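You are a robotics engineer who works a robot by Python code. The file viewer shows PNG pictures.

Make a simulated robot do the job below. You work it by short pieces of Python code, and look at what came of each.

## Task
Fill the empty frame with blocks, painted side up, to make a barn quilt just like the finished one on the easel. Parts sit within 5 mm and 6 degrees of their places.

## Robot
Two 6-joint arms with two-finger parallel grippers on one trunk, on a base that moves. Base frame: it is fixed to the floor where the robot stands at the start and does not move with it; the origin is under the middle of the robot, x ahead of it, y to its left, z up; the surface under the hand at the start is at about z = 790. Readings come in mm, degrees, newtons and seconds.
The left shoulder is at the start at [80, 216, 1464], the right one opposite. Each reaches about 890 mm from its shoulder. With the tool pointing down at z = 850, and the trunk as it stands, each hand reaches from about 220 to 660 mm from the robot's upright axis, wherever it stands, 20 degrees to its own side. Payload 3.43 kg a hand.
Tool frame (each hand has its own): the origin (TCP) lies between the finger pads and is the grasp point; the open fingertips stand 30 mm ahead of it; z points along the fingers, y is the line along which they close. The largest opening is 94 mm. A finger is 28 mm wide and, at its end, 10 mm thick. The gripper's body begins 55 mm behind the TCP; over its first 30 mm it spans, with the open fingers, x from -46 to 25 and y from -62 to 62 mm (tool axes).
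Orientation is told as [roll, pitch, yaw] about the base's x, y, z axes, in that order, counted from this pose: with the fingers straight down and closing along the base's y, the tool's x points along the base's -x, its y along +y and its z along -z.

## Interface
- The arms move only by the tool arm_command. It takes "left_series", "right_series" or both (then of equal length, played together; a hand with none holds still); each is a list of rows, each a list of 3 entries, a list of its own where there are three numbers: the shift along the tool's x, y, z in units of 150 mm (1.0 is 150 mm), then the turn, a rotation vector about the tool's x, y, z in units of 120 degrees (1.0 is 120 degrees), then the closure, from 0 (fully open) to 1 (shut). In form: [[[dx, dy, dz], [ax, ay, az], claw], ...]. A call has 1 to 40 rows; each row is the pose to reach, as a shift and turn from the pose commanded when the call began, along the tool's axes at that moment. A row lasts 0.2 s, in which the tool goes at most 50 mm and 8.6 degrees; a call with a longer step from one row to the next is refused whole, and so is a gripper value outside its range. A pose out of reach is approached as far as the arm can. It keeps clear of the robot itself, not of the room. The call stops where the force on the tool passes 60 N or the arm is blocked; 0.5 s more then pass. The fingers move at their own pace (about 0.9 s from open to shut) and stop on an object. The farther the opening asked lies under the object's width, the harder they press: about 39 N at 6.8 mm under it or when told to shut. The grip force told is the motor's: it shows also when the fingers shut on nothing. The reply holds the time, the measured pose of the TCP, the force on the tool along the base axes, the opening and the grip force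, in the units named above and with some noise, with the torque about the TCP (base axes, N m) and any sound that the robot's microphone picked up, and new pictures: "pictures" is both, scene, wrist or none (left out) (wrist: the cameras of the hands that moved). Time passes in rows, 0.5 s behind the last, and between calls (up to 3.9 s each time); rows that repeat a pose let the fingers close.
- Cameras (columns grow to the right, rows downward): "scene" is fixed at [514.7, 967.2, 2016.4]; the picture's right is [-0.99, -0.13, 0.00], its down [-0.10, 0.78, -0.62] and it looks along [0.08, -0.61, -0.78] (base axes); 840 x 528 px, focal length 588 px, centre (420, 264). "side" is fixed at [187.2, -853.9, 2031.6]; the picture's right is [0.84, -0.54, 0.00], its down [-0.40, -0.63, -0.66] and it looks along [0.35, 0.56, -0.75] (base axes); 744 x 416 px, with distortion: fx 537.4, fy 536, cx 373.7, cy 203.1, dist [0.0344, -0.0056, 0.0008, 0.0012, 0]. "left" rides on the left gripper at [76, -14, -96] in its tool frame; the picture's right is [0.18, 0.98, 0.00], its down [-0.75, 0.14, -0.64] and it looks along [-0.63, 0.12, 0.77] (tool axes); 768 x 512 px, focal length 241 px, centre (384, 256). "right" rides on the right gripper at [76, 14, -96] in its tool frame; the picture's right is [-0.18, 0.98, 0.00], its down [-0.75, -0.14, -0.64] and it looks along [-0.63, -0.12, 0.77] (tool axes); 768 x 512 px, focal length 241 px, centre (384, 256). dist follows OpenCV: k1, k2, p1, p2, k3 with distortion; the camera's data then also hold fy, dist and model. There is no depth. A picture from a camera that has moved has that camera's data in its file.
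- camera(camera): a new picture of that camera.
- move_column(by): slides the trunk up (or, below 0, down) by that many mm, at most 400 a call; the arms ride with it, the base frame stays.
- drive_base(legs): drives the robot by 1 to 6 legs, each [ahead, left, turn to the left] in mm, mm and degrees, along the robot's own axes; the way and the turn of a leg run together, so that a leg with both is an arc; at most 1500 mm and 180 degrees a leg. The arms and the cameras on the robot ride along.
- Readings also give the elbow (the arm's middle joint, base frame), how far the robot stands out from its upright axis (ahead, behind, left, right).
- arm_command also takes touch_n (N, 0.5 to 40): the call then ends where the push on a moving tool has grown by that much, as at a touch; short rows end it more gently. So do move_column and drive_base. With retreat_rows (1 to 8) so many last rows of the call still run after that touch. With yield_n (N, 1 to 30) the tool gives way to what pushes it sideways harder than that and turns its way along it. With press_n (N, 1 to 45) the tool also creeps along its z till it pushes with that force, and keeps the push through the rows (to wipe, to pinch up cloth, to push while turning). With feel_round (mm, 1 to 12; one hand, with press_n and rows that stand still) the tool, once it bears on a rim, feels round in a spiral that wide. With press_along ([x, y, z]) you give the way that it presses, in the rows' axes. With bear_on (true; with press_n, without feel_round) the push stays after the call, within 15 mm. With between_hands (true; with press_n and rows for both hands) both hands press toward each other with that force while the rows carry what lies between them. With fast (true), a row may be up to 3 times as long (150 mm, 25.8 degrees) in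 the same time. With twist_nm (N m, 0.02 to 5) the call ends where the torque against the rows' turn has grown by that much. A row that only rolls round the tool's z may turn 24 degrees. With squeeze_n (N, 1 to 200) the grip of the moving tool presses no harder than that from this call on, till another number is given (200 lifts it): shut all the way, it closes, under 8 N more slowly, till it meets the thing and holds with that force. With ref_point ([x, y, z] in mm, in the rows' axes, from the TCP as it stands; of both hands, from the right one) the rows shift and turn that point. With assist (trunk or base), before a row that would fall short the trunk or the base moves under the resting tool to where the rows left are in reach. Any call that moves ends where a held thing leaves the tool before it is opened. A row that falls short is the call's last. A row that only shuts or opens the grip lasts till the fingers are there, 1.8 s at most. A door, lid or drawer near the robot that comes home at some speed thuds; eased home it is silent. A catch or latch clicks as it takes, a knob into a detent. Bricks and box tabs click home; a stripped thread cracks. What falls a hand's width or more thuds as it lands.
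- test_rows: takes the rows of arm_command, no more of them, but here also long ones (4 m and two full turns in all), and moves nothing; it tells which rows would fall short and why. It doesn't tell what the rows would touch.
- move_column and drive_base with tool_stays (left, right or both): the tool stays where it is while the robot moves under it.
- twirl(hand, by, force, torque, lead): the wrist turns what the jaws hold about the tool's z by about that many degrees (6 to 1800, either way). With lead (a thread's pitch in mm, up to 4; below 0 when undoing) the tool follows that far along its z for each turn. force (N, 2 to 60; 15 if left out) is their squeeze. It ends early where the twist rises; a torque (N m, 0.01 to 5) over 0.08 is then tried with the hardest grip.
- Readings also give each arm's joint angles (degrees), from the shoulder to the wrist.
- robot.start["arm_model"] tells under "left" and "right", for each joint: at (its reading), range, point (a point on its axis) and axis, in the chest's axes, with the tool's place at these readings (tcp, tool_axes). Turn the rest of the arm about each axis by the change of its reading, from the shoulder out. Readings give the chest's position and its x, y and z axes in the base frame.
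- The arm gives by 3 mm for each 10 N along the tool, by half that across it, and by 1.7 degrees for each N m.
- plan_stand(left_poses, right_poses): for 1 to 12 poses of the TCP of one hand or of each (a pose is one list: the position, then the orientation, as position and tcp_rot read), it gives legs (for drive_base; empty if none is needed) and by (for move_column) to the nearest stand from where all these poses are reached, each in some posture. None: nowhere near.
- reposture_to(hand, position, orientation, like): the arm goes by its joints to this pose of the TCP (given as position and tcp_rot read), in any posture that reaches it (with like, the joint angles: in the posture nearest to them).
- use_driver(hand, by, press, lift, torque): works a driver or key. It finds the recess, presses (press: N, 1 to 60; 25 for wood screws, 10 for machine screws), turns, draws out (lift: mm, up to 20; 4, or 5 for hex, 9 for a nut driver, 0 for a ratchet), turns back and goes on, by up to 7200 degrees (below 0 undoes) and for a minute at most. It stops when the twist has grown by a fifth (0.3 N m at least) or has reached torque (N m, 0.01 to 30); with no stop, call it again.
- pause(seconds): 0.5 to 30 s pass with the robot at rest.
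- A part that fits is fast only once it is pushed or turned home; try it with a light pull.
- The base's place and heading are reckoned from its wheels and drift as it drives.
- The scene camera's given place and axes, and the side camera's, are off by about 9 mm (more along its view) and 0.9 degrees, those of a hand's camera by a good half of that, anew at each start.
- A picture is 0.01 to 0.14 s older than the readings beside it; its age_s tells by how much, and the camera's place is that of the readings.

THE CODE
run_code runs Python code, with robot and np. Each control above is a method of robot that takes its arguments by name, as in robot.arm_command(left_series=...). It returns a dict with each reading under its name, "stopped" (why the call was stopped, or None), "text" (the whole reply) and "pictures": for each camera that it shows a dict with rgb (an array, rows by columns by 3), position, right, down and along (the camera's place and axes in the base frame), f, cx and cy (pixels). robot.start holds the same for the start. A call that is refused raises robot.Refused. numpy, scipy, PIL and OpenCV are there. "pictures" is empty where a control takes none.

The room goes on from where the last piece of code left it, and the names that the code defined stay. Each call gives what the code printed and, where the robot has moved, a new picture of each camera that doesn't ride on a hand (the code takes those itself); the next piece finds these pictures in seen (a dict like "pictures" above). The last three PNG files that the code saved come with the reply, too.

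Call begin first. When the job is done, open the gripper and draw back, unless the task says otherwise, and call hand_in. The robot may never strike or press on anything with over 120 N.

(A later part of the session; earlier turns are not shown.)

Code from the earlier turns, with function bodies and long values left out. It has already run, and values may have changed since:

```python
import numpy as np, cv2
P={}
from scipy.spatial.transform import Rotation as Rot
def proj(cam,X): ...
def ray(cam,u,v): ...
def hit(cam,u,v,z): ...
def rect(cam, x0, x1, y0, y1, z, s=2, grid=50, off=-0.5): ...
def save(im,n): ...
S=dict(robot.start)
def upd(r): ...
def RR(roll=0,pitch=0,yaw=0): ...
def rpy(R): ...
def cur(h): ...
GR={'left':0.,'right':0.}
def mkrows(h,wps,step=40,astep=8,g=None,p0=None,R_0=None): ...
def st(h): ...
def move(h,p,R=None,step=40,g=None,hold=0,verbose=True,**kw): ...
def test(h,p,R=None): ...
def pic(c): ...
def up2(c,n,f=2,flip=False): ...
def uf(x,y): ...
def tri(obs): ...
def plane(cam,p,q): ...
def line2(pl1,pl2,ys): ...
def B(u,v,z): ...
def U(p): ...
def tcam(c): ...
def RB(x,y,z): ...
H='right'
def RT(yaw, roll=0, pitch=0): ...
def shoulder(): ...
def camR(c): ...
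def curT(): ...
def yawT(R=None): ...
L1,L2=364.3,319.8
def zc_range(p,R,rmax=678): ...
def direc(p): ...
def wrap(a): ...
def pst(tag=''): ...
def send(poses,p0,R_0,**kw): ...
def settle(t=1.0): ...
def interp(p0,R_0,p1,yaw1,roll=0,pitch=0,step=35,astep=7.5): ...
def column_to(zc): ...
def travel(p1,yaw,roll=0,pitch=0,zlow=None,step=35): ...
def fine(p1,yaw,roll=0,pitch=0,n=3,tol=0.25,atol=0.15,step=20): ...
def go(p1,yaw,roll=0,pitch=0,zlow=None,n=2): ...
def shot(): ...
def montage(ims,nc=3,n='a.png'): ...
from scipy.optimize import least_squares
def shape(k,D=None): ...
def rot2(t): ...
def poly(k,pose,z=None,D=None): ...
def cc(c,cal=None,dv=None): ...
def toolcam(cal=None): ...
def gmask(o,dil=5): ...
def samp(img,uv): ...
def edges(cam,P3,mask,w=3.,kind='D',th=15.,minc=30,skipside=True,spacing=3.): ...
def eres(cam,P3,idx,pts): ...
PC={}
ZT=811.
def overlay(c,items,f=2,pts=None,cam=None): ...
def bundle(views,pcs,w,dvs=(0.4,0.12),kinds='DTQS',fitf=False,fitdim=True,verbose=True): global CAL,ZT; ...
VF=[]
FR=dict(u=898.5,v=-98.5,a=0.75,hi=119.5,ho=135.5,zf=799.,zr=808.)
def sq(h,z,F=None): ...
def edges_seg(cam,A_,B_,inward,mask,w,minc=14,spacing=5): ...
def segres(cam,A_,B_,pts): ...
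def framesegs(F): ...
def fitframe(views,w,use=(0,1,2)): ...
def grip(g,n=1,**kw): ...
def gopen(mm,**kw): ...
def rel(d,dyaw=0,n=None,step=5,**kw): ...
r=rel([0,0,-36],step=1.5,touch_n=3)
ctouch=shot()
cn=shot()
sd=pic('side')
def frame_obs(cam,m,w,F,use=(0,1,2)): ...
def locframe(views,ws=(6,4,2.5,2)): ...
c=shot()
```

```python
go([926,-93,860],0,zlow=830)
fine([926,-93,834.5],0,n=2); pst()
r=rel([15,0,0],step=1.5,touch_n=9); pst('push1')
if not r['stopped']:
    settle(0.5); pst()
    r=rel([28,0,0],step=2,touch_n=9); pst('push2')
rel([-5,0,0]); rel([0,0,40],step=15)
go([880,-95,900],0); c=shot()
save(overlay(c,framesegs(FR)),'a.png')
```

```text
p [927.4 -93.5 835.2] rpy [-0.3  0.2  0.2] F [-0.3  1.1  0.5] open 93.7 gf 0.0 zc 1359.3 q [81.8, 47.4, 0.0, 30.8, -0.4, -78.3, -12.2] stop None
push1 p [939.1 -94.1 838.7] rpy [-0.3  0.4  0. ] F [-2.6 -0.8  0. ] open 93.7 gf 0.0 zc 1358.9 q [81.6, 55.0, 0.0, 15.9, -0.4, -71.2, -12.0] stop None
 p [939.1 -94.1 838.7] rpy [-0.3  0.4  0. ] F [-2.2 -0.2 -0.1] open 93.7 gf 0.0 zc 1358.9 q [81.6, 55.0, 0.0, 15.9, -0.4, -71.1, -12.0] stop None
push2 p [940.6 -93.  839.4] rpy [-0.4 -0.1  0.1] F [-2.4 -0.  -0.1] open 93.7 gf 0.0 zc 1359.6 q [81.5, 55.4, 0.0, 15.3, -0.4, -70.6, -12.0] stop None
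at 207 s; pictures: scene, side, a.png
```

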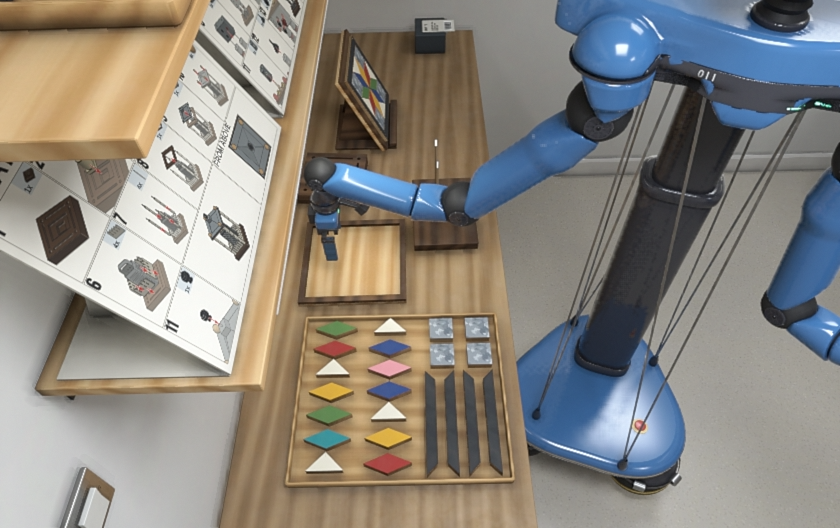

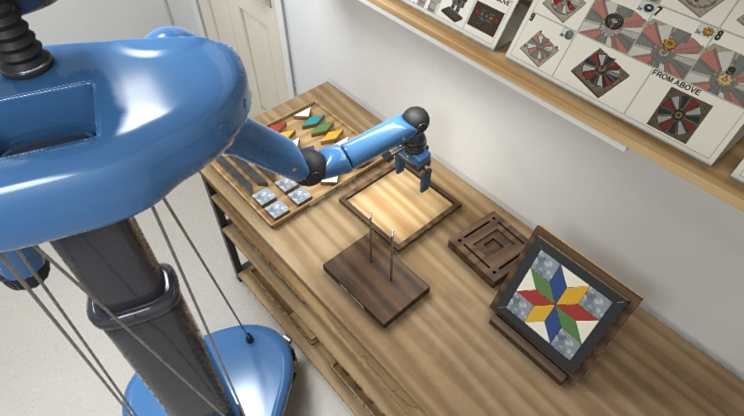

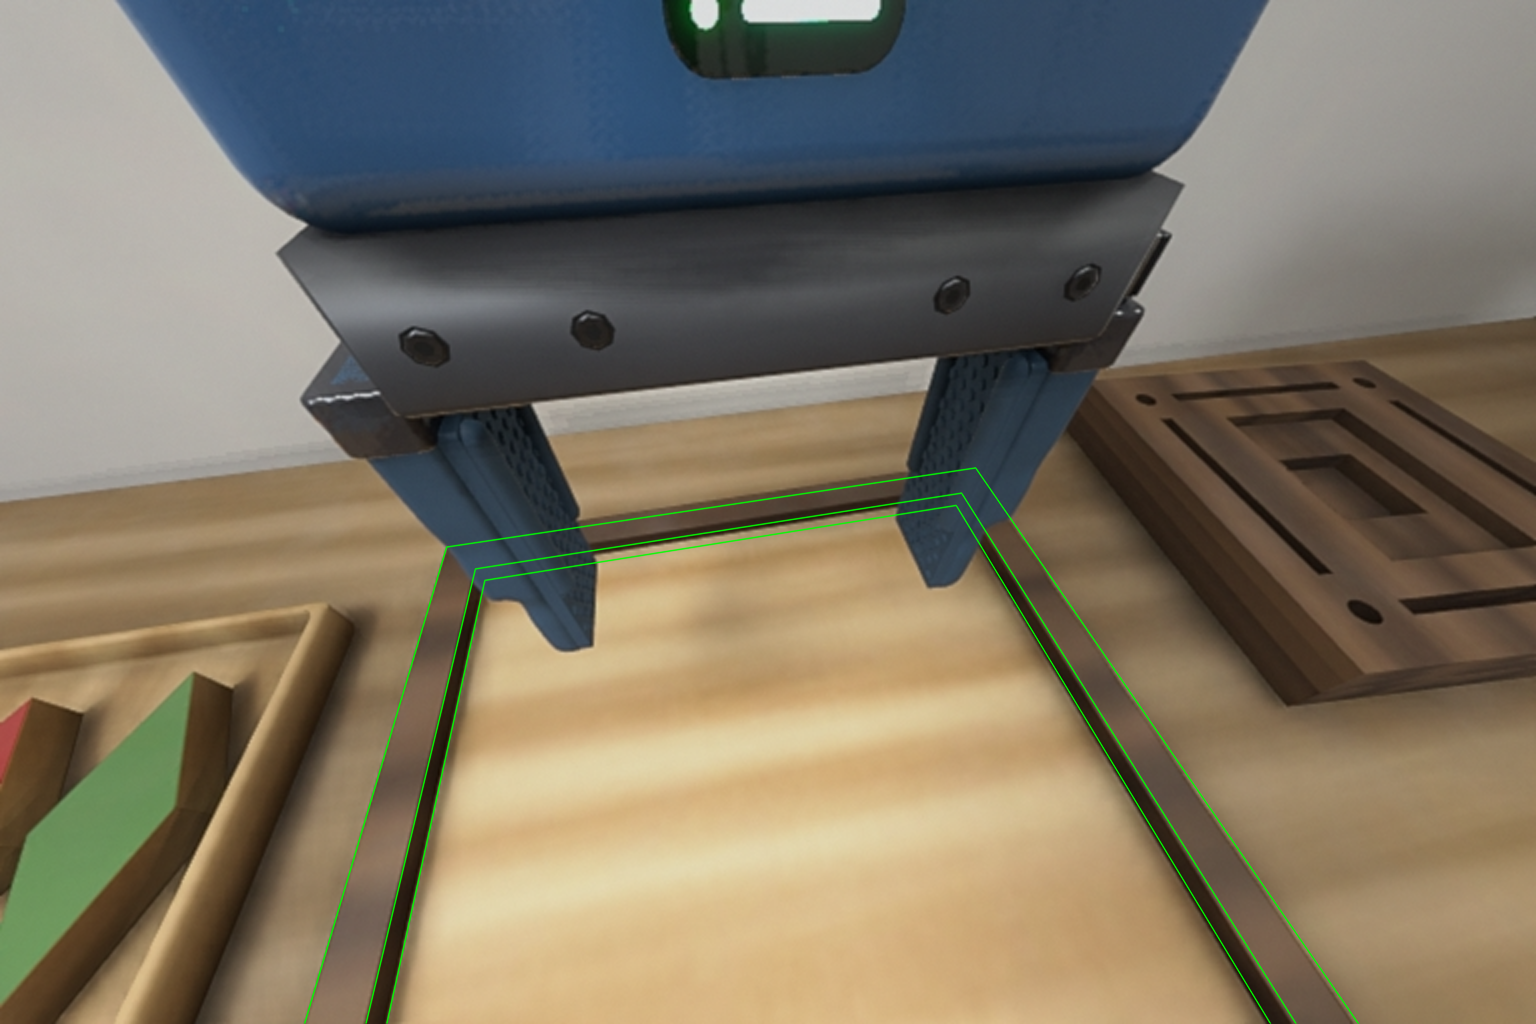

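```python
def zc_range(p,R,rmax=664):
    sh=shoulder(); w=p-205*R[:,2]
    r=np.hypot(*(w-sh)[:2])
    rmax=max(rmax,min(r+22,681))
    if r>=rmax: return (w[2]+20,w[2]+40)
    hi=np.sqrt(rmax**2-r*r)
    th=np.radians(105.5)
    s1=(r-L2*np.sin(th))/L1
    lo=L1*np.sqrt(max(0,1-s1*s1))+L2*np.cos(th) if s1<1 else -20
    if s1<0: lo=L1+L2*np.cos(th)
    lo=max(lo,20)
    return (w[2]+lo,min(w[2]+hi,1500))
for r_ in (300,400,500,550,600,620,640,660,670): print(r_,np.round(zc_range(shoulder()*[1,1,0]+[r_,0,835],RR())))
FR['u']+=4; locframe([c])
go([930,-93,860],0); column_to(1225)
fine([930,-93,860],0,n=1)
fine([930,-93,834.5],0,n=2); pst()
r=rel([39,0,0],step=2,touch_n=9); settle(.5); pst('push')
rel([-5,0,0]); rel([0,0,30],step=15)
go([900,-95,900],0); c=shot()
FR['u']=865; locframe([c],(8,8,6,4,2.5,2))
save(overlay(c,framesegs(FR)),'a.png')
```

```text
300 [1319. 1500.]
400 [1307. 1500.]
500 [1264. 1477.]
550 [1227. 1412.]
600 [1173. 1324.]
620 [1143. 1278.]
640 [1105. 1217.]
660 [1060. 1208.]
670 [1060. 1162.]
frame [836.71 -92.33  -0.21] 399 0.33
 p [929.1 -91.9 834.6] rpy [ 0.2  0.  -0. ] F [-0.1 -0.2 -0.4] open 93.7 gf 0.1 zc 1228.5 q [81.9, 44.5, 0.0, 60.2, 0.3, -104.6, -12.3] stop None
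push p [967.  -94.5 835.1] rpy [ 0.3  0.1 -0.1] F [-4.7 -0.8  1.7] open 93.7 gf 0.1 zc 1228.5 q [81.2, 54.2, 0.0, 41.6, 0.2, -95.9, -11.7] stop None
frame [862.89 -91.48  -0.33] 409 0.32
at 235 s; pictures: scene, side, a.png
```

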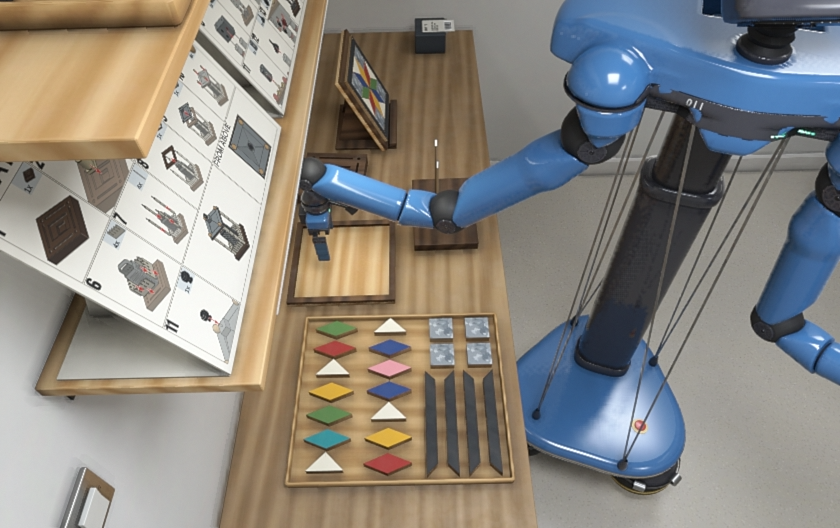

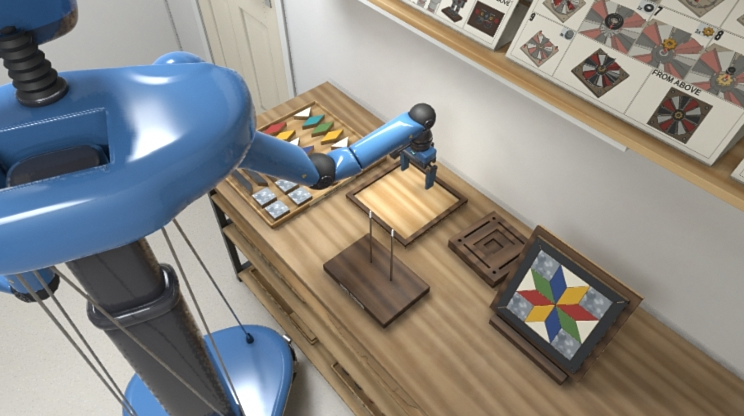

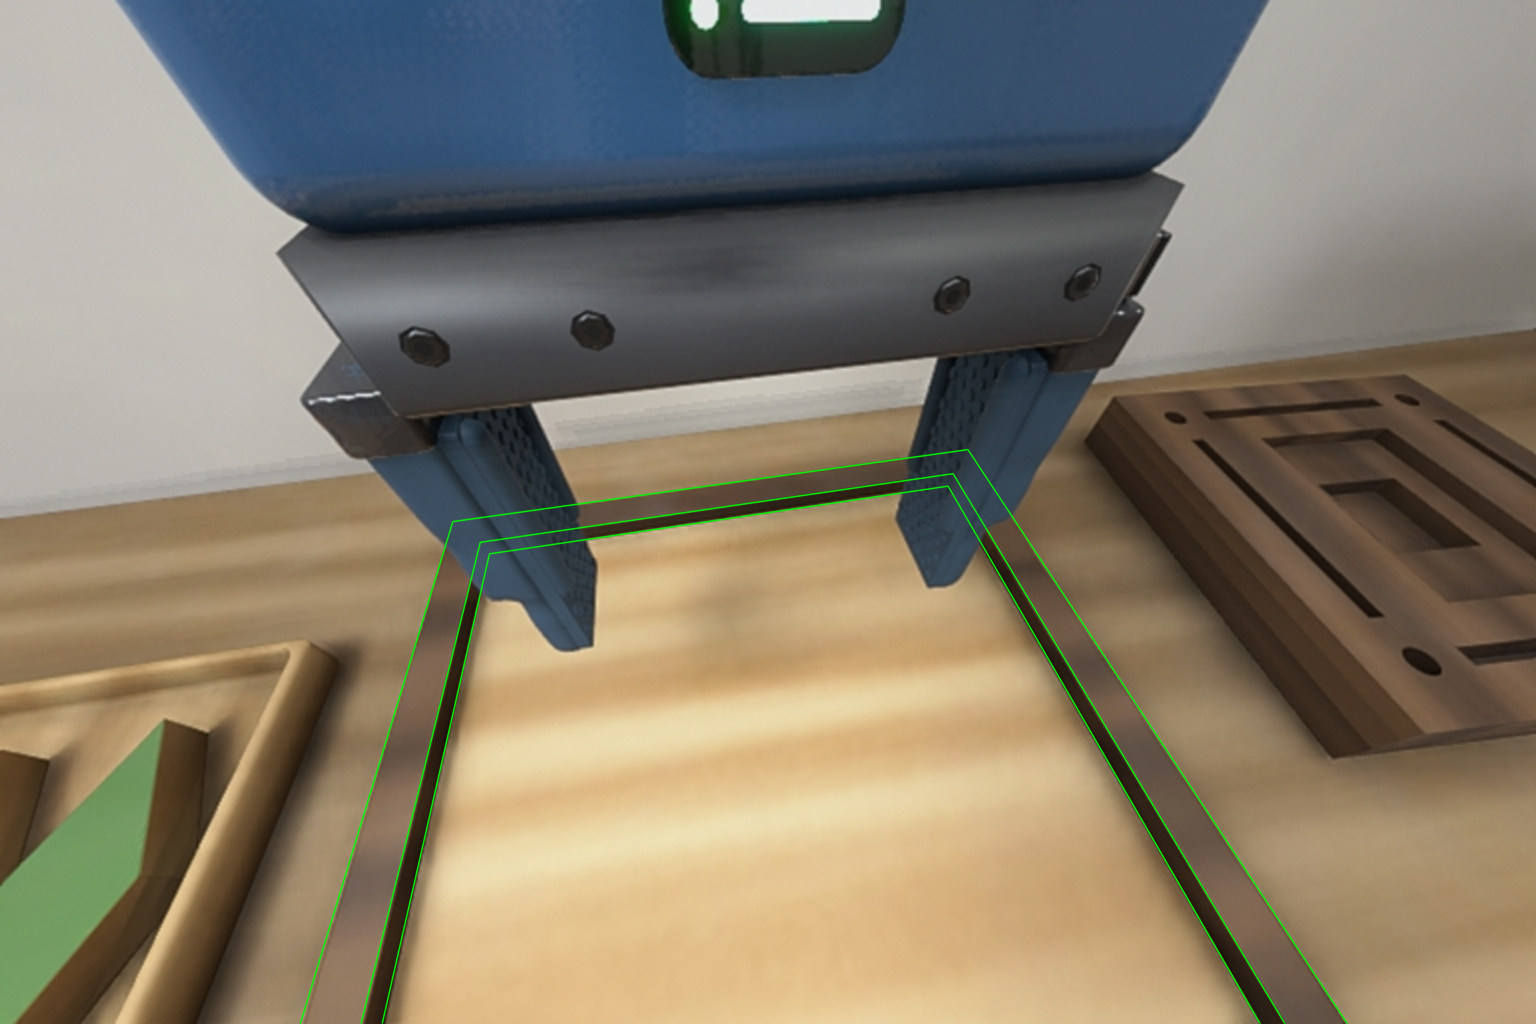

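```python
def locdv(c,w=2.5):
    for w_ in (4,w):
        o=frame_obs(cc(c),gmask(c['open']),w_,FR,(0,2) if w_>3 else (0,1,2)); SG=framesegs(FR)
        def fun(x):
            cam=cc(c,None,x)
            return np.concatenate([segres(cam,SG[li][i],SG[li][(i+1)%4],pts) for li,i,pts in o]+[x/np.array([3,3,1,.07,.07,1])*.5])
        s=least_squares(fun,c.get('dv',np.zeros(6)),loss='soft_l1',f_scale=.3); c['dv']=s.x
    return s.x
go([880,-92,860],0,n=1); gopen(30); settle(1)
def rep(tag):
    c=shot(); dv=locdv(c); print(tag,'read',np.round(c['tp']-[880,-92,860],2),np.round(rpy(c['tR']),2),'vis',np.round(c['tp']+dv[:3]-[880,-92,860],2),np.round(dv[3:],2))
rep('start')
for d in [[.5,0,0]]*3+[[-.5,0,0]]*4+[[0,.5,0]]*3+[[0,-.5,0]]*4+[[0,0,-3]]*3+[[0,0,0]]*2+[[0,0,3]]*2:
    rel(d); settle(1); rep(d)
```

```text
start read [-0.07 -0.74 -0.7 ] [ 0.2   0.   -0.05] vis [-0.52  0.47  0.2 ] [ 0.02 -0.03 -0.23]
[0.5, 0, 0] read [ 0.06 -1.26 -1.3 ] [ 0.2   0.   -0.05] vis [-1.87 -0.14 -0.66] [ 0.04 -0.05 -0.23]
[0.5, 0, 0] read [-0.03 -1.15 -1.4 ] [ 0.2   0.   -0.05] vis [-2.04  0.   -0.75] [ 0.04 -0.06 -0.22]
[0.5, 0, 0] read [-0.03 -1.15 -1.4 ] [ 0.2   0.   -0.05] vis [-2.03 -0.   -0.74] [ 0.04 -0.06 -0.22]
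[-0.5, 0, 0] read [-0.03 -1.15 -1.4 ] [ 0.2   0.   -0.05] vis [-2.03  0.   -0.84] [ 0.04 -0.06 -0.22]
[-0.5, 0, 0] read [-0.37 -0.08 -2.8 ] [ 0.2   0.   -0.05] vis [-2.43  0.72 -2.57] [-0.01 -0.08 -0.29]
[-0.5, 0, 0] read [-1.31 -1.56 -2.3 ] [ 0.2   0.   -0.05] vis [-1.55  0.04 -1.83] [ 0.19 -0.14 -0.14]
[-0.5, 0, 0] read [-1.73 -0.38 -1.7 ] [ 0.2   0.   -0.05] vis [-2.5   1.23 -2.36] [ 0.08 -0.06 -0.23]
[0, 0.5, 0] read [-2.47  0.74 -0.7 ] [ 0.2   0.   -0.05] vis [-2.77  0.96 -0.96] [-0.   -0.12 -0.2 ]
[0, 0.5, 0] read [-0.26  0.61 -0.6 ] [ 0.2   0.   -0.05] vis [-1.55  1.41 -1.27] [ 0.01 -0.02 -0.28]
[0, 0.5, 0] read [-0.29 -0.2  -0.9 ] [ 0.2   0.   -0.05] vis [-1.41  1.23 -0.55] [ 0.19 -0.02 -0.19]
[0, -0.5, 0] read [-0.3 -0.3 -0.9] [ 0.2   0.   -0.05] vis [-1.42  1.14 -0.56] [ 0.18 -0.02 -0.19]
[0, -0.5, 0] read [ 0.1  -0.97 -0.3 ] [ 0.2   0.   -0.05] vis [-1.22 -0.38 -0.74] [ 0.01 -0.06 -0.28]
[0, -0.5, 0] read [-1.02 -1.   -0.8 ] [ 0.2   0.   -0.05] vis [-1.21 -0.09 -0.36] [ 0.02 -0.05 -0.22]
[0, -0.5, 0] read [-1.02 -1.   -0.8 ] [ 0.2   0.   -0.05] vis [-1.23 -0.09 -0.38] [ 0.02 -0.05 -0.21]
[0, 0, -3] read [ 0.38 -1.11 -4.5 ] [ 0.2   0.   -0.05] vis [-0.84  0.19 -3.82] [ 0.09 -0.1  -0.31]
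[0, 0, -3] read [-2.06 -1.85 -7.3 ] [ 0.2   0.   -0.05] vis [-4.08 -1.14 -6.64] [ 0.04 -0.04 -0.21]
[0, 0, -3] read [ -0.99  -3.43 -11.  ] [ 0.2   0.   -0.05] vis [ -1.59  -2.1  -11.49] [ 0.07 -0.01 -0.19]
[0, 0, 0] read [ -0.89  -3.44 -11.  ] [ 0.2   0.   -0.05] vis [ -1.46  -2.13 -11.48] [ 0.07 -0.01 -0.19]
[0, 0, 0] read [ -0.89  -3.44 -11.  ] [ 0.2   0.   -0.05] vis [ -1.47  -2.12 -11.5 ] [ 0.07 -0.01 -0.19]
[0, 0, 3] read [-1.47 -1.94 -8.  ] [ 0.2   0.   -0.05] vis [-2.39 -0.87 -7.27] [ 0.03 -0.09 -0.17]
[0, 0, 3] read [ 0.23 -0.78 -5.1 ] [ 0.2   0.   -0.05] vis [-0.89  0.3  -5.1 ] [ 0.05 -0.12 -0.23]
at 271 s; pictures: scene, side
```

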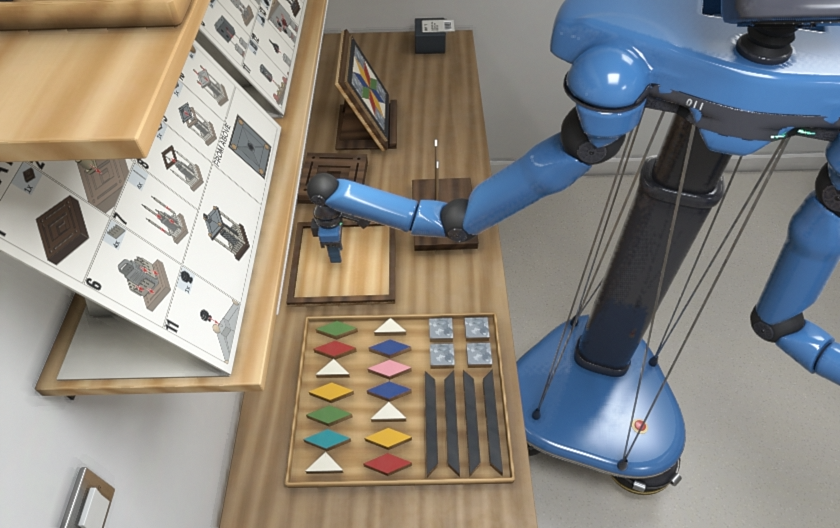

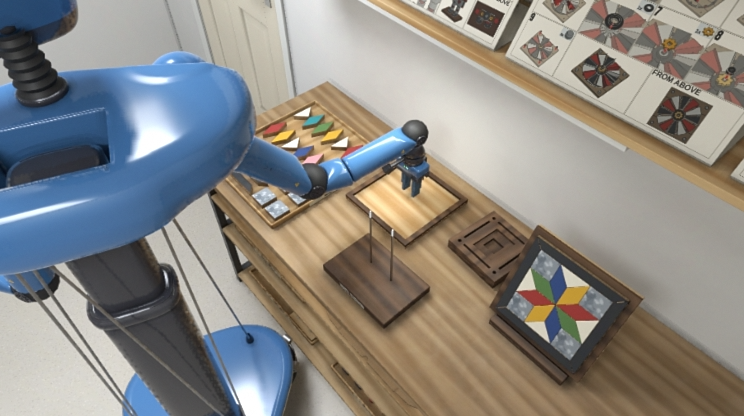

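```python
def rep(tag):
    c=shot(); dv=locdv(c); print(tag,'read',np.round(c['tp']-[880,-92,860],2),np.round(rpy(c['tR']),2),'vis',np.round(c['tp']+dv[:3]-[880,-92,860],2),np.round(dv[3:],2),S['right_joint angles'],S['chest position'])
rep('start')
for by in (-3,-3,-5,-1,4,8):
    try:
        upd(robot.move_column(by=by)); settle(1); rep(('col',by))
    except Exception as e: print(e)
for d in [[1,0,0]]*5+[[-1,0,0]]*5:
    rel(d,n=5); settle(1); rep(d)
```

```text
start read [ 0.23 -0.78 -5.1 ] [ 0.2   0.   -0.05] vis [-0.89  0.3  -5.1 ] [ 0.04 -0.12 -0.23] [83.1, 33.4, 0.0, 69.6, 0.3, -102.9, -13.5] [109.6, 53.3, 1307.2]
('col', -3) read [-0.45 -1.29 -8.3 ] [ 0.2   0.   -0.05] vis [-0.39  0.05 -7.67] [ 0.06 -0.07 -0.26] [83.1, 33.3, 0.0, 69.2, 0.3, -102.5, -13.5] [109.5, 53.3, 1307.2]
('col', -3) read [ -0.8   -0.93 -10.9 ] [ 0.2   0.   -0.05] vis [ -1.45   0.39 -11.28] [ 0.06 -0.02 -0.22] [83.1, 33.2, 0.0, 69.5, 0.3, -102.6, -13.5] [110.0, 51.8, 1304.2]
('col', -5) read [ -1.1   -0.88 -15.1 ] [ 0.2   0.   -0.05] vis [ -0.99  -0.29 -13.5 ] [ 0.   -0.04 -0.17] [83.1, 33.3, 0.0, 69.3, 0.3, -102.5, -13.4] [108.9, 52.2, 1299.0]
('col', -1) read [ -1.31  -1.56 -16.5 ] [ 0.2   0.   -0.05] vis [ -1.58  -1.15 -15.63] [ 0.07 -0.08 -0.27] [83.0, 33.3, 0.0, 69.1, 0.3, -102.3, -13.4] [108.9, 52.2, 1299.0]
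('col', 4) read [ -0.48  -1.48 -13.3 ] [ 0.2   0.   -0.05] vis [ -1.92  -0.44 -13.17] [ 0.03 -0.04 -0.19] [83.1, 33.4, 0.0, 69.6, 0.3, -102.9, -13.5] [109.0, 52.2, 1299.0]
('col', 8) read [-0.76 -0.63 -5.5 ] [ 0.2   0.   -0.05] vis [-1.    0.65 -5.38] [ 0.07 -0.1  -0.22] [83.1, 33.3, 0.0, 69.7, 0.3, -103.0, -13.5] [110.2, 52.6, 1307.0]
[1, 0, 0] read [ 1.15 -2.04 -4.9 ] [ 0.2   0.   -0.05] vis [ 0.82 -1.39 -4.3 ] [ 0.05 -0.1  -0.28] [83.2, 33.6, 0.0, 69.2, 0.3, -102.7, -13.5] [110.2, 52.6, 1307.0]
[1, 0, 0] read [ 2.   -1.76 -6.3 ] [ 0.2   0.   -0.05] vis [ 1.14 -0.52 -6.2 ] [ 0.08 -0.07 -0.26] [83.0, 33.6, 0.0, 69.3, 0.3, -102.8, -13.4] [110.3, 52.6, 1307.0]
[1, 0, 0] read [ 2.01 -2.37 -5.3 ] [ 0.2   0.   -0.05] vis [ 0.89 -1.58 -5.15] [-0.   -0.06 -0.25] [83.0, 33.8, 0.0, 68.9, 0.3, -102.6, -13.4] [110.3, 52.6, 1307.0]
[1, 0, 0] read [ 3.45 -2.19 -4.2 ] [ 0.2   0.   -0.05] vis [ 2.15 -1.17 -4.02] [ 0.05 -0.08 -0.18] [83.0, 34.1, 0.0, 68.5, 0.3, -102.5, -13.4] [110.3, 52.6, 1307.0]
[1, 0, 0] read [ 4.72 -1.17 -5.4 ] [ 0.2   0.   -0.05] vis [ 3.77  0.62 -5.3 ] [ 0.12 -0.02 -0.22] [83.0, 34.3, 0.0, 68.1, 0.3, -102.3, -13.4] [110.2, 52.6, 1307.0]
[-1, 0, 0] read [ 3.12 -1.73 -3.5 ] [ 0.2   0.   -0.05] vis [ 1.9  -1.21 -2.96] [ 0.03  0.04 -0.24] [83.0, 34.0, 0.0, 68.6, 0.3, -102.6, -13.4] [110.3, 52.6, 1307.0]
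[-1, 0, 0] read [ 1.21 -1.64 -4.5 ] [ 0.2   0.   -0.05] vis [ 1.35 -1.12 -3.99] [ 0.03  0.01 -0.26] [83.1, 33.7, 0.0, 69.0, 0.3, -102.7, -13.5] [110.3, 52.6, 1307.0]
[-1, 0, 0] read [ 1.91  0.27 -6.8 ] [ 0.2   0.   -0.05] vis [ 0.43  1.26 -5.54] [ 0.08 -0.03 -0.16] [83.0, 33.7, 0.0, 69.1, 0.3, -102.7, -13.4] [110.3, 52.6, 1307.0]
[-1, 0, 0] read [ 1.32 -0.95 -4.8 ] [ 0.2   0.   -0.05] vis [-0.23 -1.05 -4.98] [ 0.05 -0.13 -0.28] [83.1, 33.6, 0.0, 69.4, 0.3, -102.9, -13.5] [110.3, 52.6, 1307.0]
[-1, 0, 0] read [-0.9  -1.52 -5.5 ] [ 0.2   0.   -0.05] vis [-1.62 -0.64 -5.64] [ 0.02 -0.1  -0.19] [83.1, 33.3, 0.0, 69.7, 0.3, -102.9, -13.5] [110.3, 52.6, 1307.0]
at 302 s; pictures: scene, side
```

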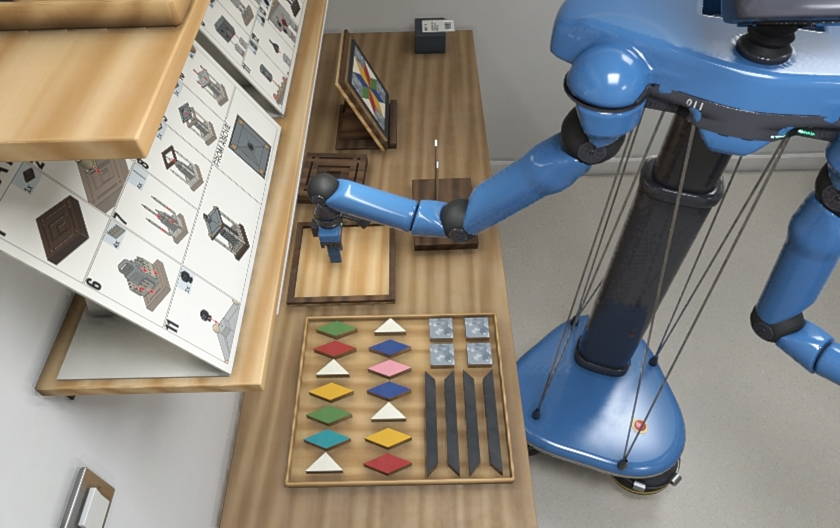

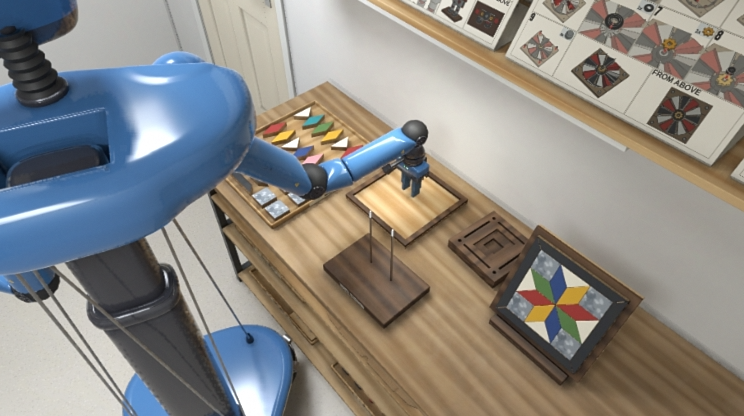

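```python
def still(n=1,**kw): return upd(robot.arm_command(right_series=[[[0,0,0],[0,0,0],float(GR[H])]]*n,**kw))
for i in range(4):
    rep('before')
    t=S['clock']; r=still(1,press_n=2); print(S['clock']-t,r['stopped'],S['right_force']); settle(1); rep('press')
    p,_=curT(); rel([0,0,850-p[2]],step=10); settle(1)
print(r['text'][-400:])
```

```text
before read [-0.9  -1.52 -5.5 ] [ 0.2   0.   -0.05] vis [-1.61 -0.64 -5.64] [ 0.02 -0.1  -0.19] [83.1, 33.3, 0.0, 69.7, 0.3, -102.9, -13.5] [110.3, 52.6, 1307.0]
0.5999999999999659 None [-0.2, 0.5, -0.5]
press read [-1.05 -0.59 -6.6 ] [ 0.2   0.   -0.05] vis [-1.16 -0.35 -6.78] [ 0.02 -0.05 -0.3 ] [83.1, 33.3, 0.0, 69.5, 0.3, -102.7, -13.5] [110.2, 52.6, 1307.0]
before read [ -0.77  -2.65 -11.1 ] [ 0.2   0.   -0.05] vis [-2.13 -2.91 -9.97] [ 0.04 -0.08 -0.22] [83.2, 33.3, 0.0, 68.9, 0.3, -102.1, -13.6] [110.2, 52.6, 1307.0]
0.5 None [0.3, -0.5, 0.3]
press read [ -0.67  -2.67 -11.7 ] [ 0.2   0.   -0.05] vis [ -2.15  -2.68 -10.73] [ 0.06  0.01 -0.15] [83.2, 33.3, 0.0, 68.8, 0.3, -102.0, -13.5] [110.3, 52.6, 1307.0]
before read [ -0.55  -2.59 -11.  ] [ 0.2   0.   -0.05] vis [ -1.61  -2.2  -10.83] [ 0.05 -0.11 -0.24] [83.1, 33.3, 0.0, 68.8, 0.3, -102.1, -13.5] [110.3, 52.6, 1307.0]
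0.5999999999999659 None [-0.1, -0.1, 0.0]
press read [ -0.45  -2.6  -11.3 ] [ 0.2   0.   -0.05] vis [ -1.41  -2.18 -11.13] [ 0.05 -0.12 -0.23] [83.1, 33.3, 0.0, 68.8, 0.3, -102.1, -13.5] [110.3, 52.6, 1307.0]
before read [  0.18  -1.79 -10.  ] [ 0.2   0.   -0.05] vis [-0.31 -0.79 -9.91] [ 0.01 -0.13 -0.17] [83.1, 33.4, 0.0, 68.9, 0.3, -102.3, -13.5] [110.3, 52.6, 1307.0]
0.5 None [-0.7, -0.6, 0.0]
press read [ -0.27  -1.41 -10.5 ] [ 0.2   0.   -0.05] vis [ -2.13  -0.57 -10.15] [ 0.04 -0.06 -0.12] [83.1, 33.4, 0.0, 68.7, 0.3, -102.0, -13.5] [110.2, 52.6, 1307.0]
les: [83.1, 33.4, 0.0, 68.7, 0.3, -102.0, -13.5]
right_elbow: [565.8, 68.2, 1024.1]
right joints allow a turn about the tool's z of: [180.0, -150.0]
trunk travel left (down, up): [-641.0, 199.0]
robot x, y, heading: [109.9, 52.7, 78.1]
stands out: [342.0, 404.0, 554.0, 809.0]
chest position: [110.2, 52.6, 1307.0]
chest axes: [[0.204, 0.979, -0.0001], [-0.979, 0.204, 0.0001], [0.0001, 0.0001, 1.0]]
at 314 s; pictures: scene, side
```

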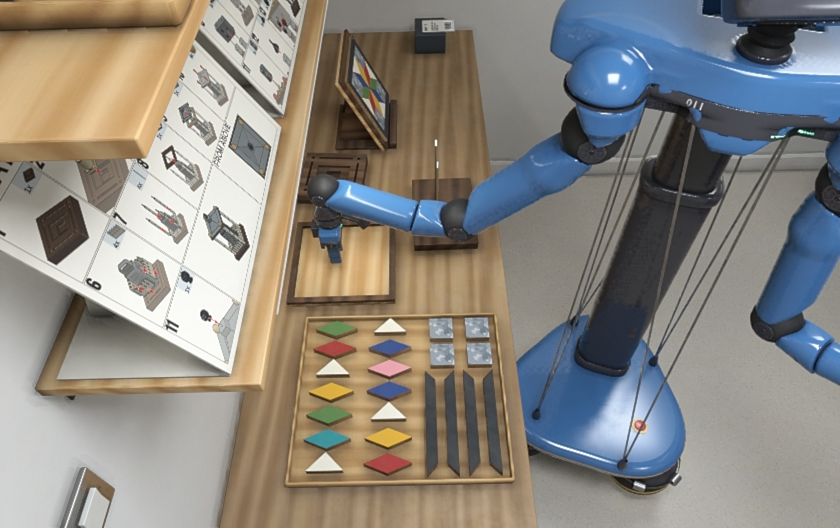

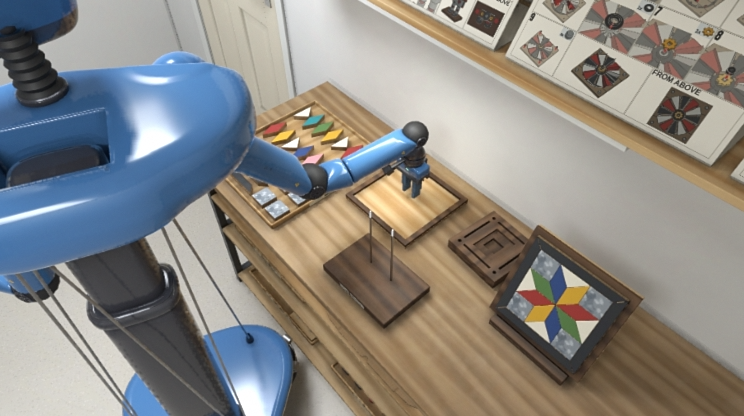

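```python
travel([800,20,900],0); go([610,165,870],0,n=1); settle(1)
def locpcs(c,names,ws=(5,2.5,2.5),prior=(3,3,3,.3,.3,1)):
    m=gmask(c['open'])
    for w in ws:
        cam=cc(c);obs=[]
        for n in names:
            k,p=PC[n];P3=poly(k,p,ZT); e=edges(cam,P3,m,w,k,skipside=False)
            if len(e)>3: obs.append((P3,np.array([a for a,b in e]),np.array([b for a,b in e])))
        def fun(x):
            cam=cc(c,None,x)
            return np.concatenate([eres(cam,P3,idx,pts) for P3,idx,pts in obs]+[x/np.array(prior)*.3])
        s=least_squares(fun,c.get('dv',np.zeros(6)),loss='soft_l1',f_scale=.3); c['dv']=s.x
    return s.x
def rep(tag):
    c=shot(); dv=locpcs(c,['Q1','Q2','Q3','Q4','S1','S2','S3','S4','B2','pink','T4','B1']); print(tag,'read',np.round(c['tp']-[610,165,870],2),np.round(rpy(c['tR']),2),'vis',np.round(c['tp']+dv[:3]-[610,165,870],2),np.round(dv[3:],2),S['right_joint angles'])
    return c
c=rep('start'); up2(c,'a.png',flip=True)
for d in [[0,0,-2],[0,0,2]]*3:
    rel(d,n=2); settle(1); rep(d)
for d in [[.3,0,0]]*4+[[0,.3,0]]*4:
    rel(d,n=1); settle(1); rep(d)
for i in range(3):
    r=still(6,press_n=2); settle(1); rep('press')
    p,_=curT(); rel([0,0,872-p[2]],step=10); settle(1); rep('up')
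```

```text
start read [-0.26  1.58 -0.2 ] [-0.3   0.2  -0.25] vis [-0.55  1.24  0.38] [0.09 0.18 0.05] [42.8, -9.7, 0.0, 107.9, -0.2, -98.6, 26.7]
[0, 0, -2] read [-0.93  1.18 -2.5 ] [-0.3   0.2  -0.25] vis [-1.7   1.16 -1.22] [0.04 0.2  0.01] [42.7, -9.8, 0.0, 107.6, -0.2, -98.2, 26.8]
[0, 0, 2] read [-1.72  1.3  -0.4 ] [-0.3   0.2  -0.25] vis [-2.72  1.    0.16] [0.01 0.15 0.01] [42.8, -9.8, 0.0, 107.9, -0.2, -98.4, 26.8]
[0, 0, -2] read [-0.67 -1.09 -3.7 ] [-0.3   0.2  -0.25] vis [-0.7  -0.41 -3.03] [0.09 0.23 0.06] [43.0, -9.9, 0.0, 107.6, -0.2, -98.0, 26.6]
[0, 0, 2] read [-0.84 -0.86 -0.7 ] [-0.3   0.2  -0.25] vis [-1.87  0.56  0.24] [0.11 0.18 0.06] [42.9, -9.9, 0.0, 107.9, -0.2, -98.4, 26.6]
[0, 0, -2] read [-2.46 -0.2  -2.4 ] [-0.3   0.2  -0.25] vis [-1.57 -0.49 -2.71] [0.11 0.21 0.05] [43.0, -10.0, 0.0, 107.6, -0.2, -97.9, 26.5]
[0, 0, 2] read [-1.97 -1.59 -1.  ] [-0.3   0.2  -0.25] vis [-2.2  -1.92 -0.53] [-0.09  0.2   0.04] [43.2, -10.0, 0.0, 107.9, -0.2, -98.3, 26.3]
[0.3, 0, 0] read [-1.62 -1.34 -2.6 ] [-0.3   0.2  -0.25] vis [-1.89 -1.61 -2.14] [-0.14  0.17  0.02] [43.3, -9.9, 0.0, 107.7, -0.2, -98.2, 26.3]
[0.3, 0, 0] read [-1.61 -1.24 -2.6 ] [-0.3   0.2  -0.25] vis [-1.83 -1.51 -2.14] [-0.09  0.2   0.04] [43.3, -9.9, 0.0, 107.7, -0.2, -98.2, 26.3]
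[0.3, 0, 0] read [-1.61 -1.24 -2.6 ] [-0.3   0.2  -0.25] vis [-1.82 -1.48 -2.14] [-0.15  0.16  0.01] [43.3, -9.9, 0.0, 107.7, -0.2, -98.2, 26.3]
[0.3, 0, 0] read [-1.61 -1.24 -2.6 ] [-0.3   0.2  -0.25] vis [-1.84 -1.52 -2.13] [-0.06  0.22  0.06] [43.3, -9.9, 0.0, 107.7, -0.2, -98.2, 26.3]
[0, 0.3, 0] read [-1.59 -1.15 -2.8 ] [-0.3   0.2  -0.25] vis [-1.74 -0.83 -2.59] [ 0.    0.18 -0.05] [43.3, -9.9, 0.0, 107.7, -0.2, -98.2, 26.3]
[0, 0.3, 0] read [-0.91 -0.64 -1.9 ] [-0.3   0.2  -0.25] vis [ 0.2  -1.07 -1.62] [0.07 0.07 0.04] [43.1, -9.8, 0.0, 107.7, -0.2, -98.3, 26.5]
[0, 0.3, 0] read [-0.91 -0.64 -1.9 ] [-0.3   0.2  -0.25] vis [ 0.19 -1.05 -1.53] [0.03 0.04 0.02] [43.1, -9.8, 0.0, 107.7, -0.2, -98.3, 26.5]
[0, 0.3, 0] read [-0.91 -0.64 -1.9 ] [-0.3   0.2  -0.25] vis [ 0.19 -1.09 -1.52] [0.12 0.11 0.07] [43.1, -9.8, 0.0, 107.7, -0.2, -98.3, 26.5]
press read [-0.94  0.47 -4.2 ] [-0.3   0.2  -0.25] vis [-2.65  0.52 -3.63] [0.03 0.17 0.08] [42.9, -9.7, 0.0, 107.1, -0.2, -97.7, 26.6]
up read [-0.21 -0.04  0.7 ] [-0.3   0.2  -0.25] vis [-0.37 -0.4   1.43] [0.09 0.21 0.01] [43.0, -9.6, 0.0, 107.8, -0.2, -98.6, 26.6]
press read [-0.32  0.58 -2.9 ] [-0.3   0.2  -0.25] vis [-1.06  0.26 -2.98] [-0.05  0.17  0.05] [43.1, -9.6, 0.0, 107.2, -0.2, -97.9, 26.4]
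up read [-1.48  1.57 -0.7 ] [-0.3   0.2  -0.25] vis [-1.63  1.32  0.71] [0.08 0.05 0.09] [43.0, -9.6, 0.0, 107.9, -0.2, -98.6, 26.6]
press read [ 0.74  0.21 -4.  ] [-0.3   0.2  -0.25] vis [ 0.63  0.47 -3.25] [0.07 0.13 0.04] [42.9, -9.6, 0.0, 107.2, -0.2, -98.0, 26.6]
up read [ 0.88 -0.21  1.5 ] [-0.3   0.2  -0.25] vis [ 0.42 -0.01  2.49] [0.06 0.13 0.04] [43.1, -9.6, 0.0, 108.2, -0.2, -99.0, 26.5]
at 359 s; pictures: scene, side, a.png
```

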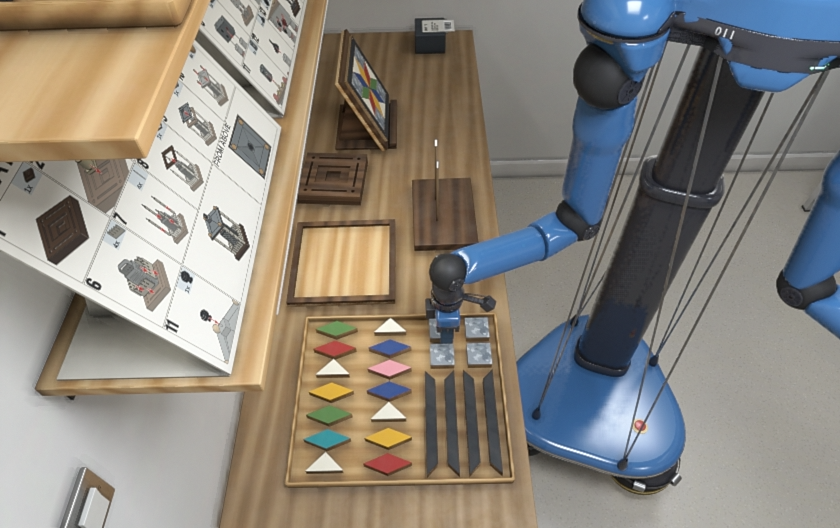

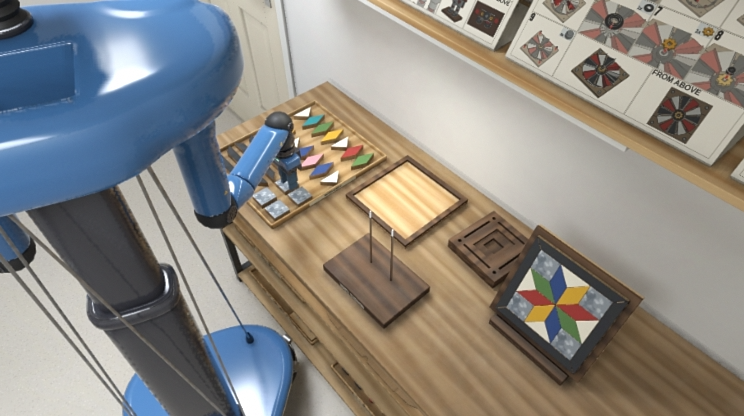

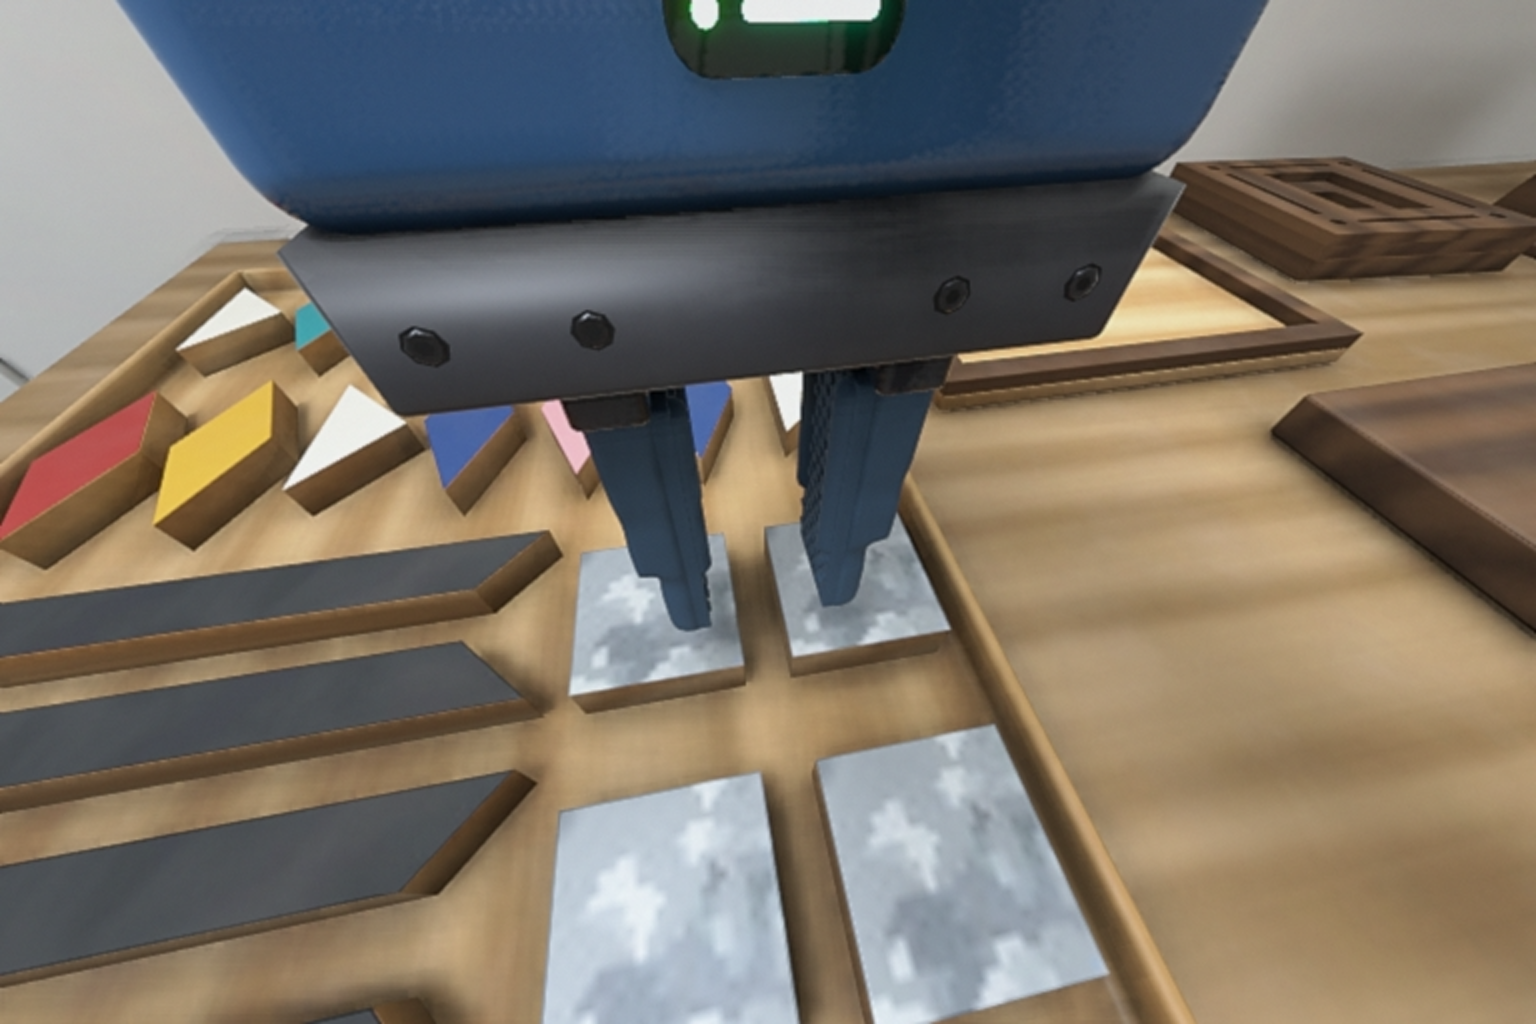

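```python
def rep(tag):
    c=shot(); dv=locpcs(c,['Q1','Q2','Q3','Q4','S1','S2','S3','S4','B2','pink','T4','B1']); print(tag,'read',np.round(c['tp']-[610,165,870],1),'vis',np.round(c['tp']+dv[:3]-[610,165,870],2),S['right_joint angles'])
    return c
for i in range(24):
    rel([0.1,0,0],n=1); rep(i)
print()
for i in range(6):
    rel([0,0,-3 if i%2==0 else 3],n=15); rep(('slow',i)); settle(2); rep('  after 2s')
```

```text
0 read [ 0.9 -0.3  1.6] vis [ 0.37 -0.11  2.6 ] [43.1, -9.6, 0.0, 108.2, -0.2, -99.0, 26.5]
1 read [0.4 1.  1.7] vis [-1.2   0.9   1.86] [42.9, -9.5, 0.0, 108.1, -0.2, -99.0, 26.7]
2 read [0.4 1.  1.7] vis [-1.23  0.87  1.86] [42.9, -9.5, 0.0, 108.1, -0.2, -99.0, 26.7]
3 read [0.4 1.  1.6] vis [-1.21  0.92  1.81] [42.9, -9.5, 0.0, 108.1, -0.2, -98.9, 26.7]
4 read [0.4 1.  1.5] vis [-1.22  0.94  1.63] [42.9, -9.5, 0.0, 108.1, -0.2, -98.9, 26.7]
5 read [ 1.1 -0.   3.2] vis [ 0.9  -0.74  3.97] [43.1, -9.6, 0.0, 108.3, -0.2, -99.1, 26.5]
6 read [2.2 0.2 2.2] vis [0.63 0.21 2.44] [43.2, -9.4, 0.0, 108.1, -0.2, -99.0, 26.4]
7 read [2.2 0.2 2.1] vis [0.66 0.24 2.31] [43.1, -9.4, 0.0, 108.1, -0.2, -99.0, 26.4]
8 read [1.7 1.9 2.2] vis [1.5  2.21 2.66] [42.9, -9.3, 0.0, 108.0, -0.2, -99.0, 26.6]
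9 read [1.8 1.9 2.1] vis [1.64 2.17 2.57] [42.9, -9.3, 0.0, 108.0, -0.2, -99.0, 26.6]
10 read [1.8 1.8 2.2] vis [1.55 2.04 2.67] [43.0, -9.3, 0.0, 108.0, -0.2, -99.0, 26.6]
11 read [1.6 0.7 1.5] vis [ 0.62 -0.08  2.12] [43.1, -9.4, 0.0, 108.2, -0.2, -99.1, 26.4]
12 read [1.6 0.8 1.2] vis [0.64 0.04 1.76] [43.1, -9.4, 0.0, 108.1, -0.2, -99.1, 26.4]
13 read [1.6 0.8 1.3] vis [0.63 0.06 1.89] [43.1, -9.4, 0.0, 108.1, -0.2, -99.1, 26.4]
14 read [1.6 0.8 1.3] vis [0.68 0.05 1.89] [43.1, -9.4, 0.0, 108.1, -0.2, -99.1, 26.4]
15 read [1.6 0.8 1.3] vis [0.68 0.06 1.9 ] [43.1, -9.4, 0.0, 108.1, -0.2, -99.1, 26.4]
16 read [1.6 0.8 1.3] vis [0.67 0.08 1.9 ] [43.1, -9.4, 0.0, 108.1, -0.2, -99.1, 26.4]
17 read [1.6 0.8 1.3] vis [0.67 0.06 1.9 ] [43.1, -9.4, 0.0, 108.1, -0.2, -99.1, 26.4]
18 read [1.6 0.8 1.1] vis [0.68 0.04 1.86] [43.1, -9.4, 0.0, 108.1, -0.2, -99.1, 26.5]
19 read [1.7 0.9 1. ] vis [0.68 0.14 1.64] [43.1, -9.4, 0.0, 108.1, -0.2, -99.1, 26.5]
20 read [3.5 1.7 3. ] vis [3.24 2.28 2.97] [43.2, -9.2, 0.0, 108.0, -0.2, -99.2, 26.4]
21 read [ 3.  -0.6  1.9] vis [ 2.46 -0.8   1.7 ] [43.3, -9.3, 0.0, 108.0, -0.2, -99.1, 26.2]
22 read [1.8 1.4 1.6] vis [0.52 2.17 1.93] [43.1, -9.3, 0.0, 108.0, -0.2, -99.1, 26.4]
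23 read [1.9 1.3 1.6] vis [0.6  2.2  1.93] [43.1, -9.3, 0.0, 108.0, -0.2, -99.1, 26.4]

('slow', 0) read [1.9 0.9 0.8] vis [ 1.89 -0.53 -0.22] [43.1, -9.2, 0.0, 107.6, -0.2, -98.7, 26.5]
  after 2s read [1.9 0.9 0.8] vis [ 1.86 -0.55 -0.22] [43.1, -9.3, 0.0, 107.6, -0.2, -98.7, 26.5]
('slow', 1) read [ 2.  -0.3  2.1] vis [ 1.99 -0.24  1.61] [43.1, -9.3, 0.0, 108.1, -0.2, -99.1, 26.5]
  after 2s read [ 2.  -0.3  2.1] vis [ 1.96 -0.22  1.59] [43.1, -9.3, 0.0, 108.1, -0.2, -99.1, 26.5]
('slow', 2) read [2.7 1.4 0.2] vis [ 2.29  0.56 -0.88] [43.1, -9.3, 0.0, 107.6, -0.2, -98.6, 26.5]
  after 2s read [2.7 1.  0. ] vis [ 2.23  0.15 -1.01] [43.1, -9.3, 0.0, 107.6, -0.2, -98.6, 26.4]
('slow', 3) read [3.4 1.  2.6] vis [2.67 0.7  2.95] [43.2, -9.2, 0.0, 108.0, -0.2, -99.2, 26.3]
  after 2s read [3.4 1.  2.5] vis [2.63 0.69 2.83] [43.2, -9.2, 0.0, 108.0, -0.2, -99.2, 26.3]
('slow', 4) read [ 3.3 -0.6 -0.7] vis [ 2.4  -1.48 -0.03] [43.3, -9.2, 0.0, 107.5, -0.2, -98.6, 26.2]
  after 2s read [ 3.4 -0.4 -1. ] vis [ 2.58 -1.28 -0.47] [43.3, -9.2, 0.0, 107.4, -0.2, -98.6, 26.3]
('slow', 5) read [2.7 1.5 2.5] vis [0.79 1.98 3.85] [43.2, -9.3, 0.0, 108.0, -0.2, -99.1, 26.4]
  after 2s read [2.7 1.5 2.5] vis [0.79 2.04 3.79] [43.1, -9.3, 0.0, 108.0, -0.2, -99.1, 26.4]
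at 400 s; pictures: scene, side
```

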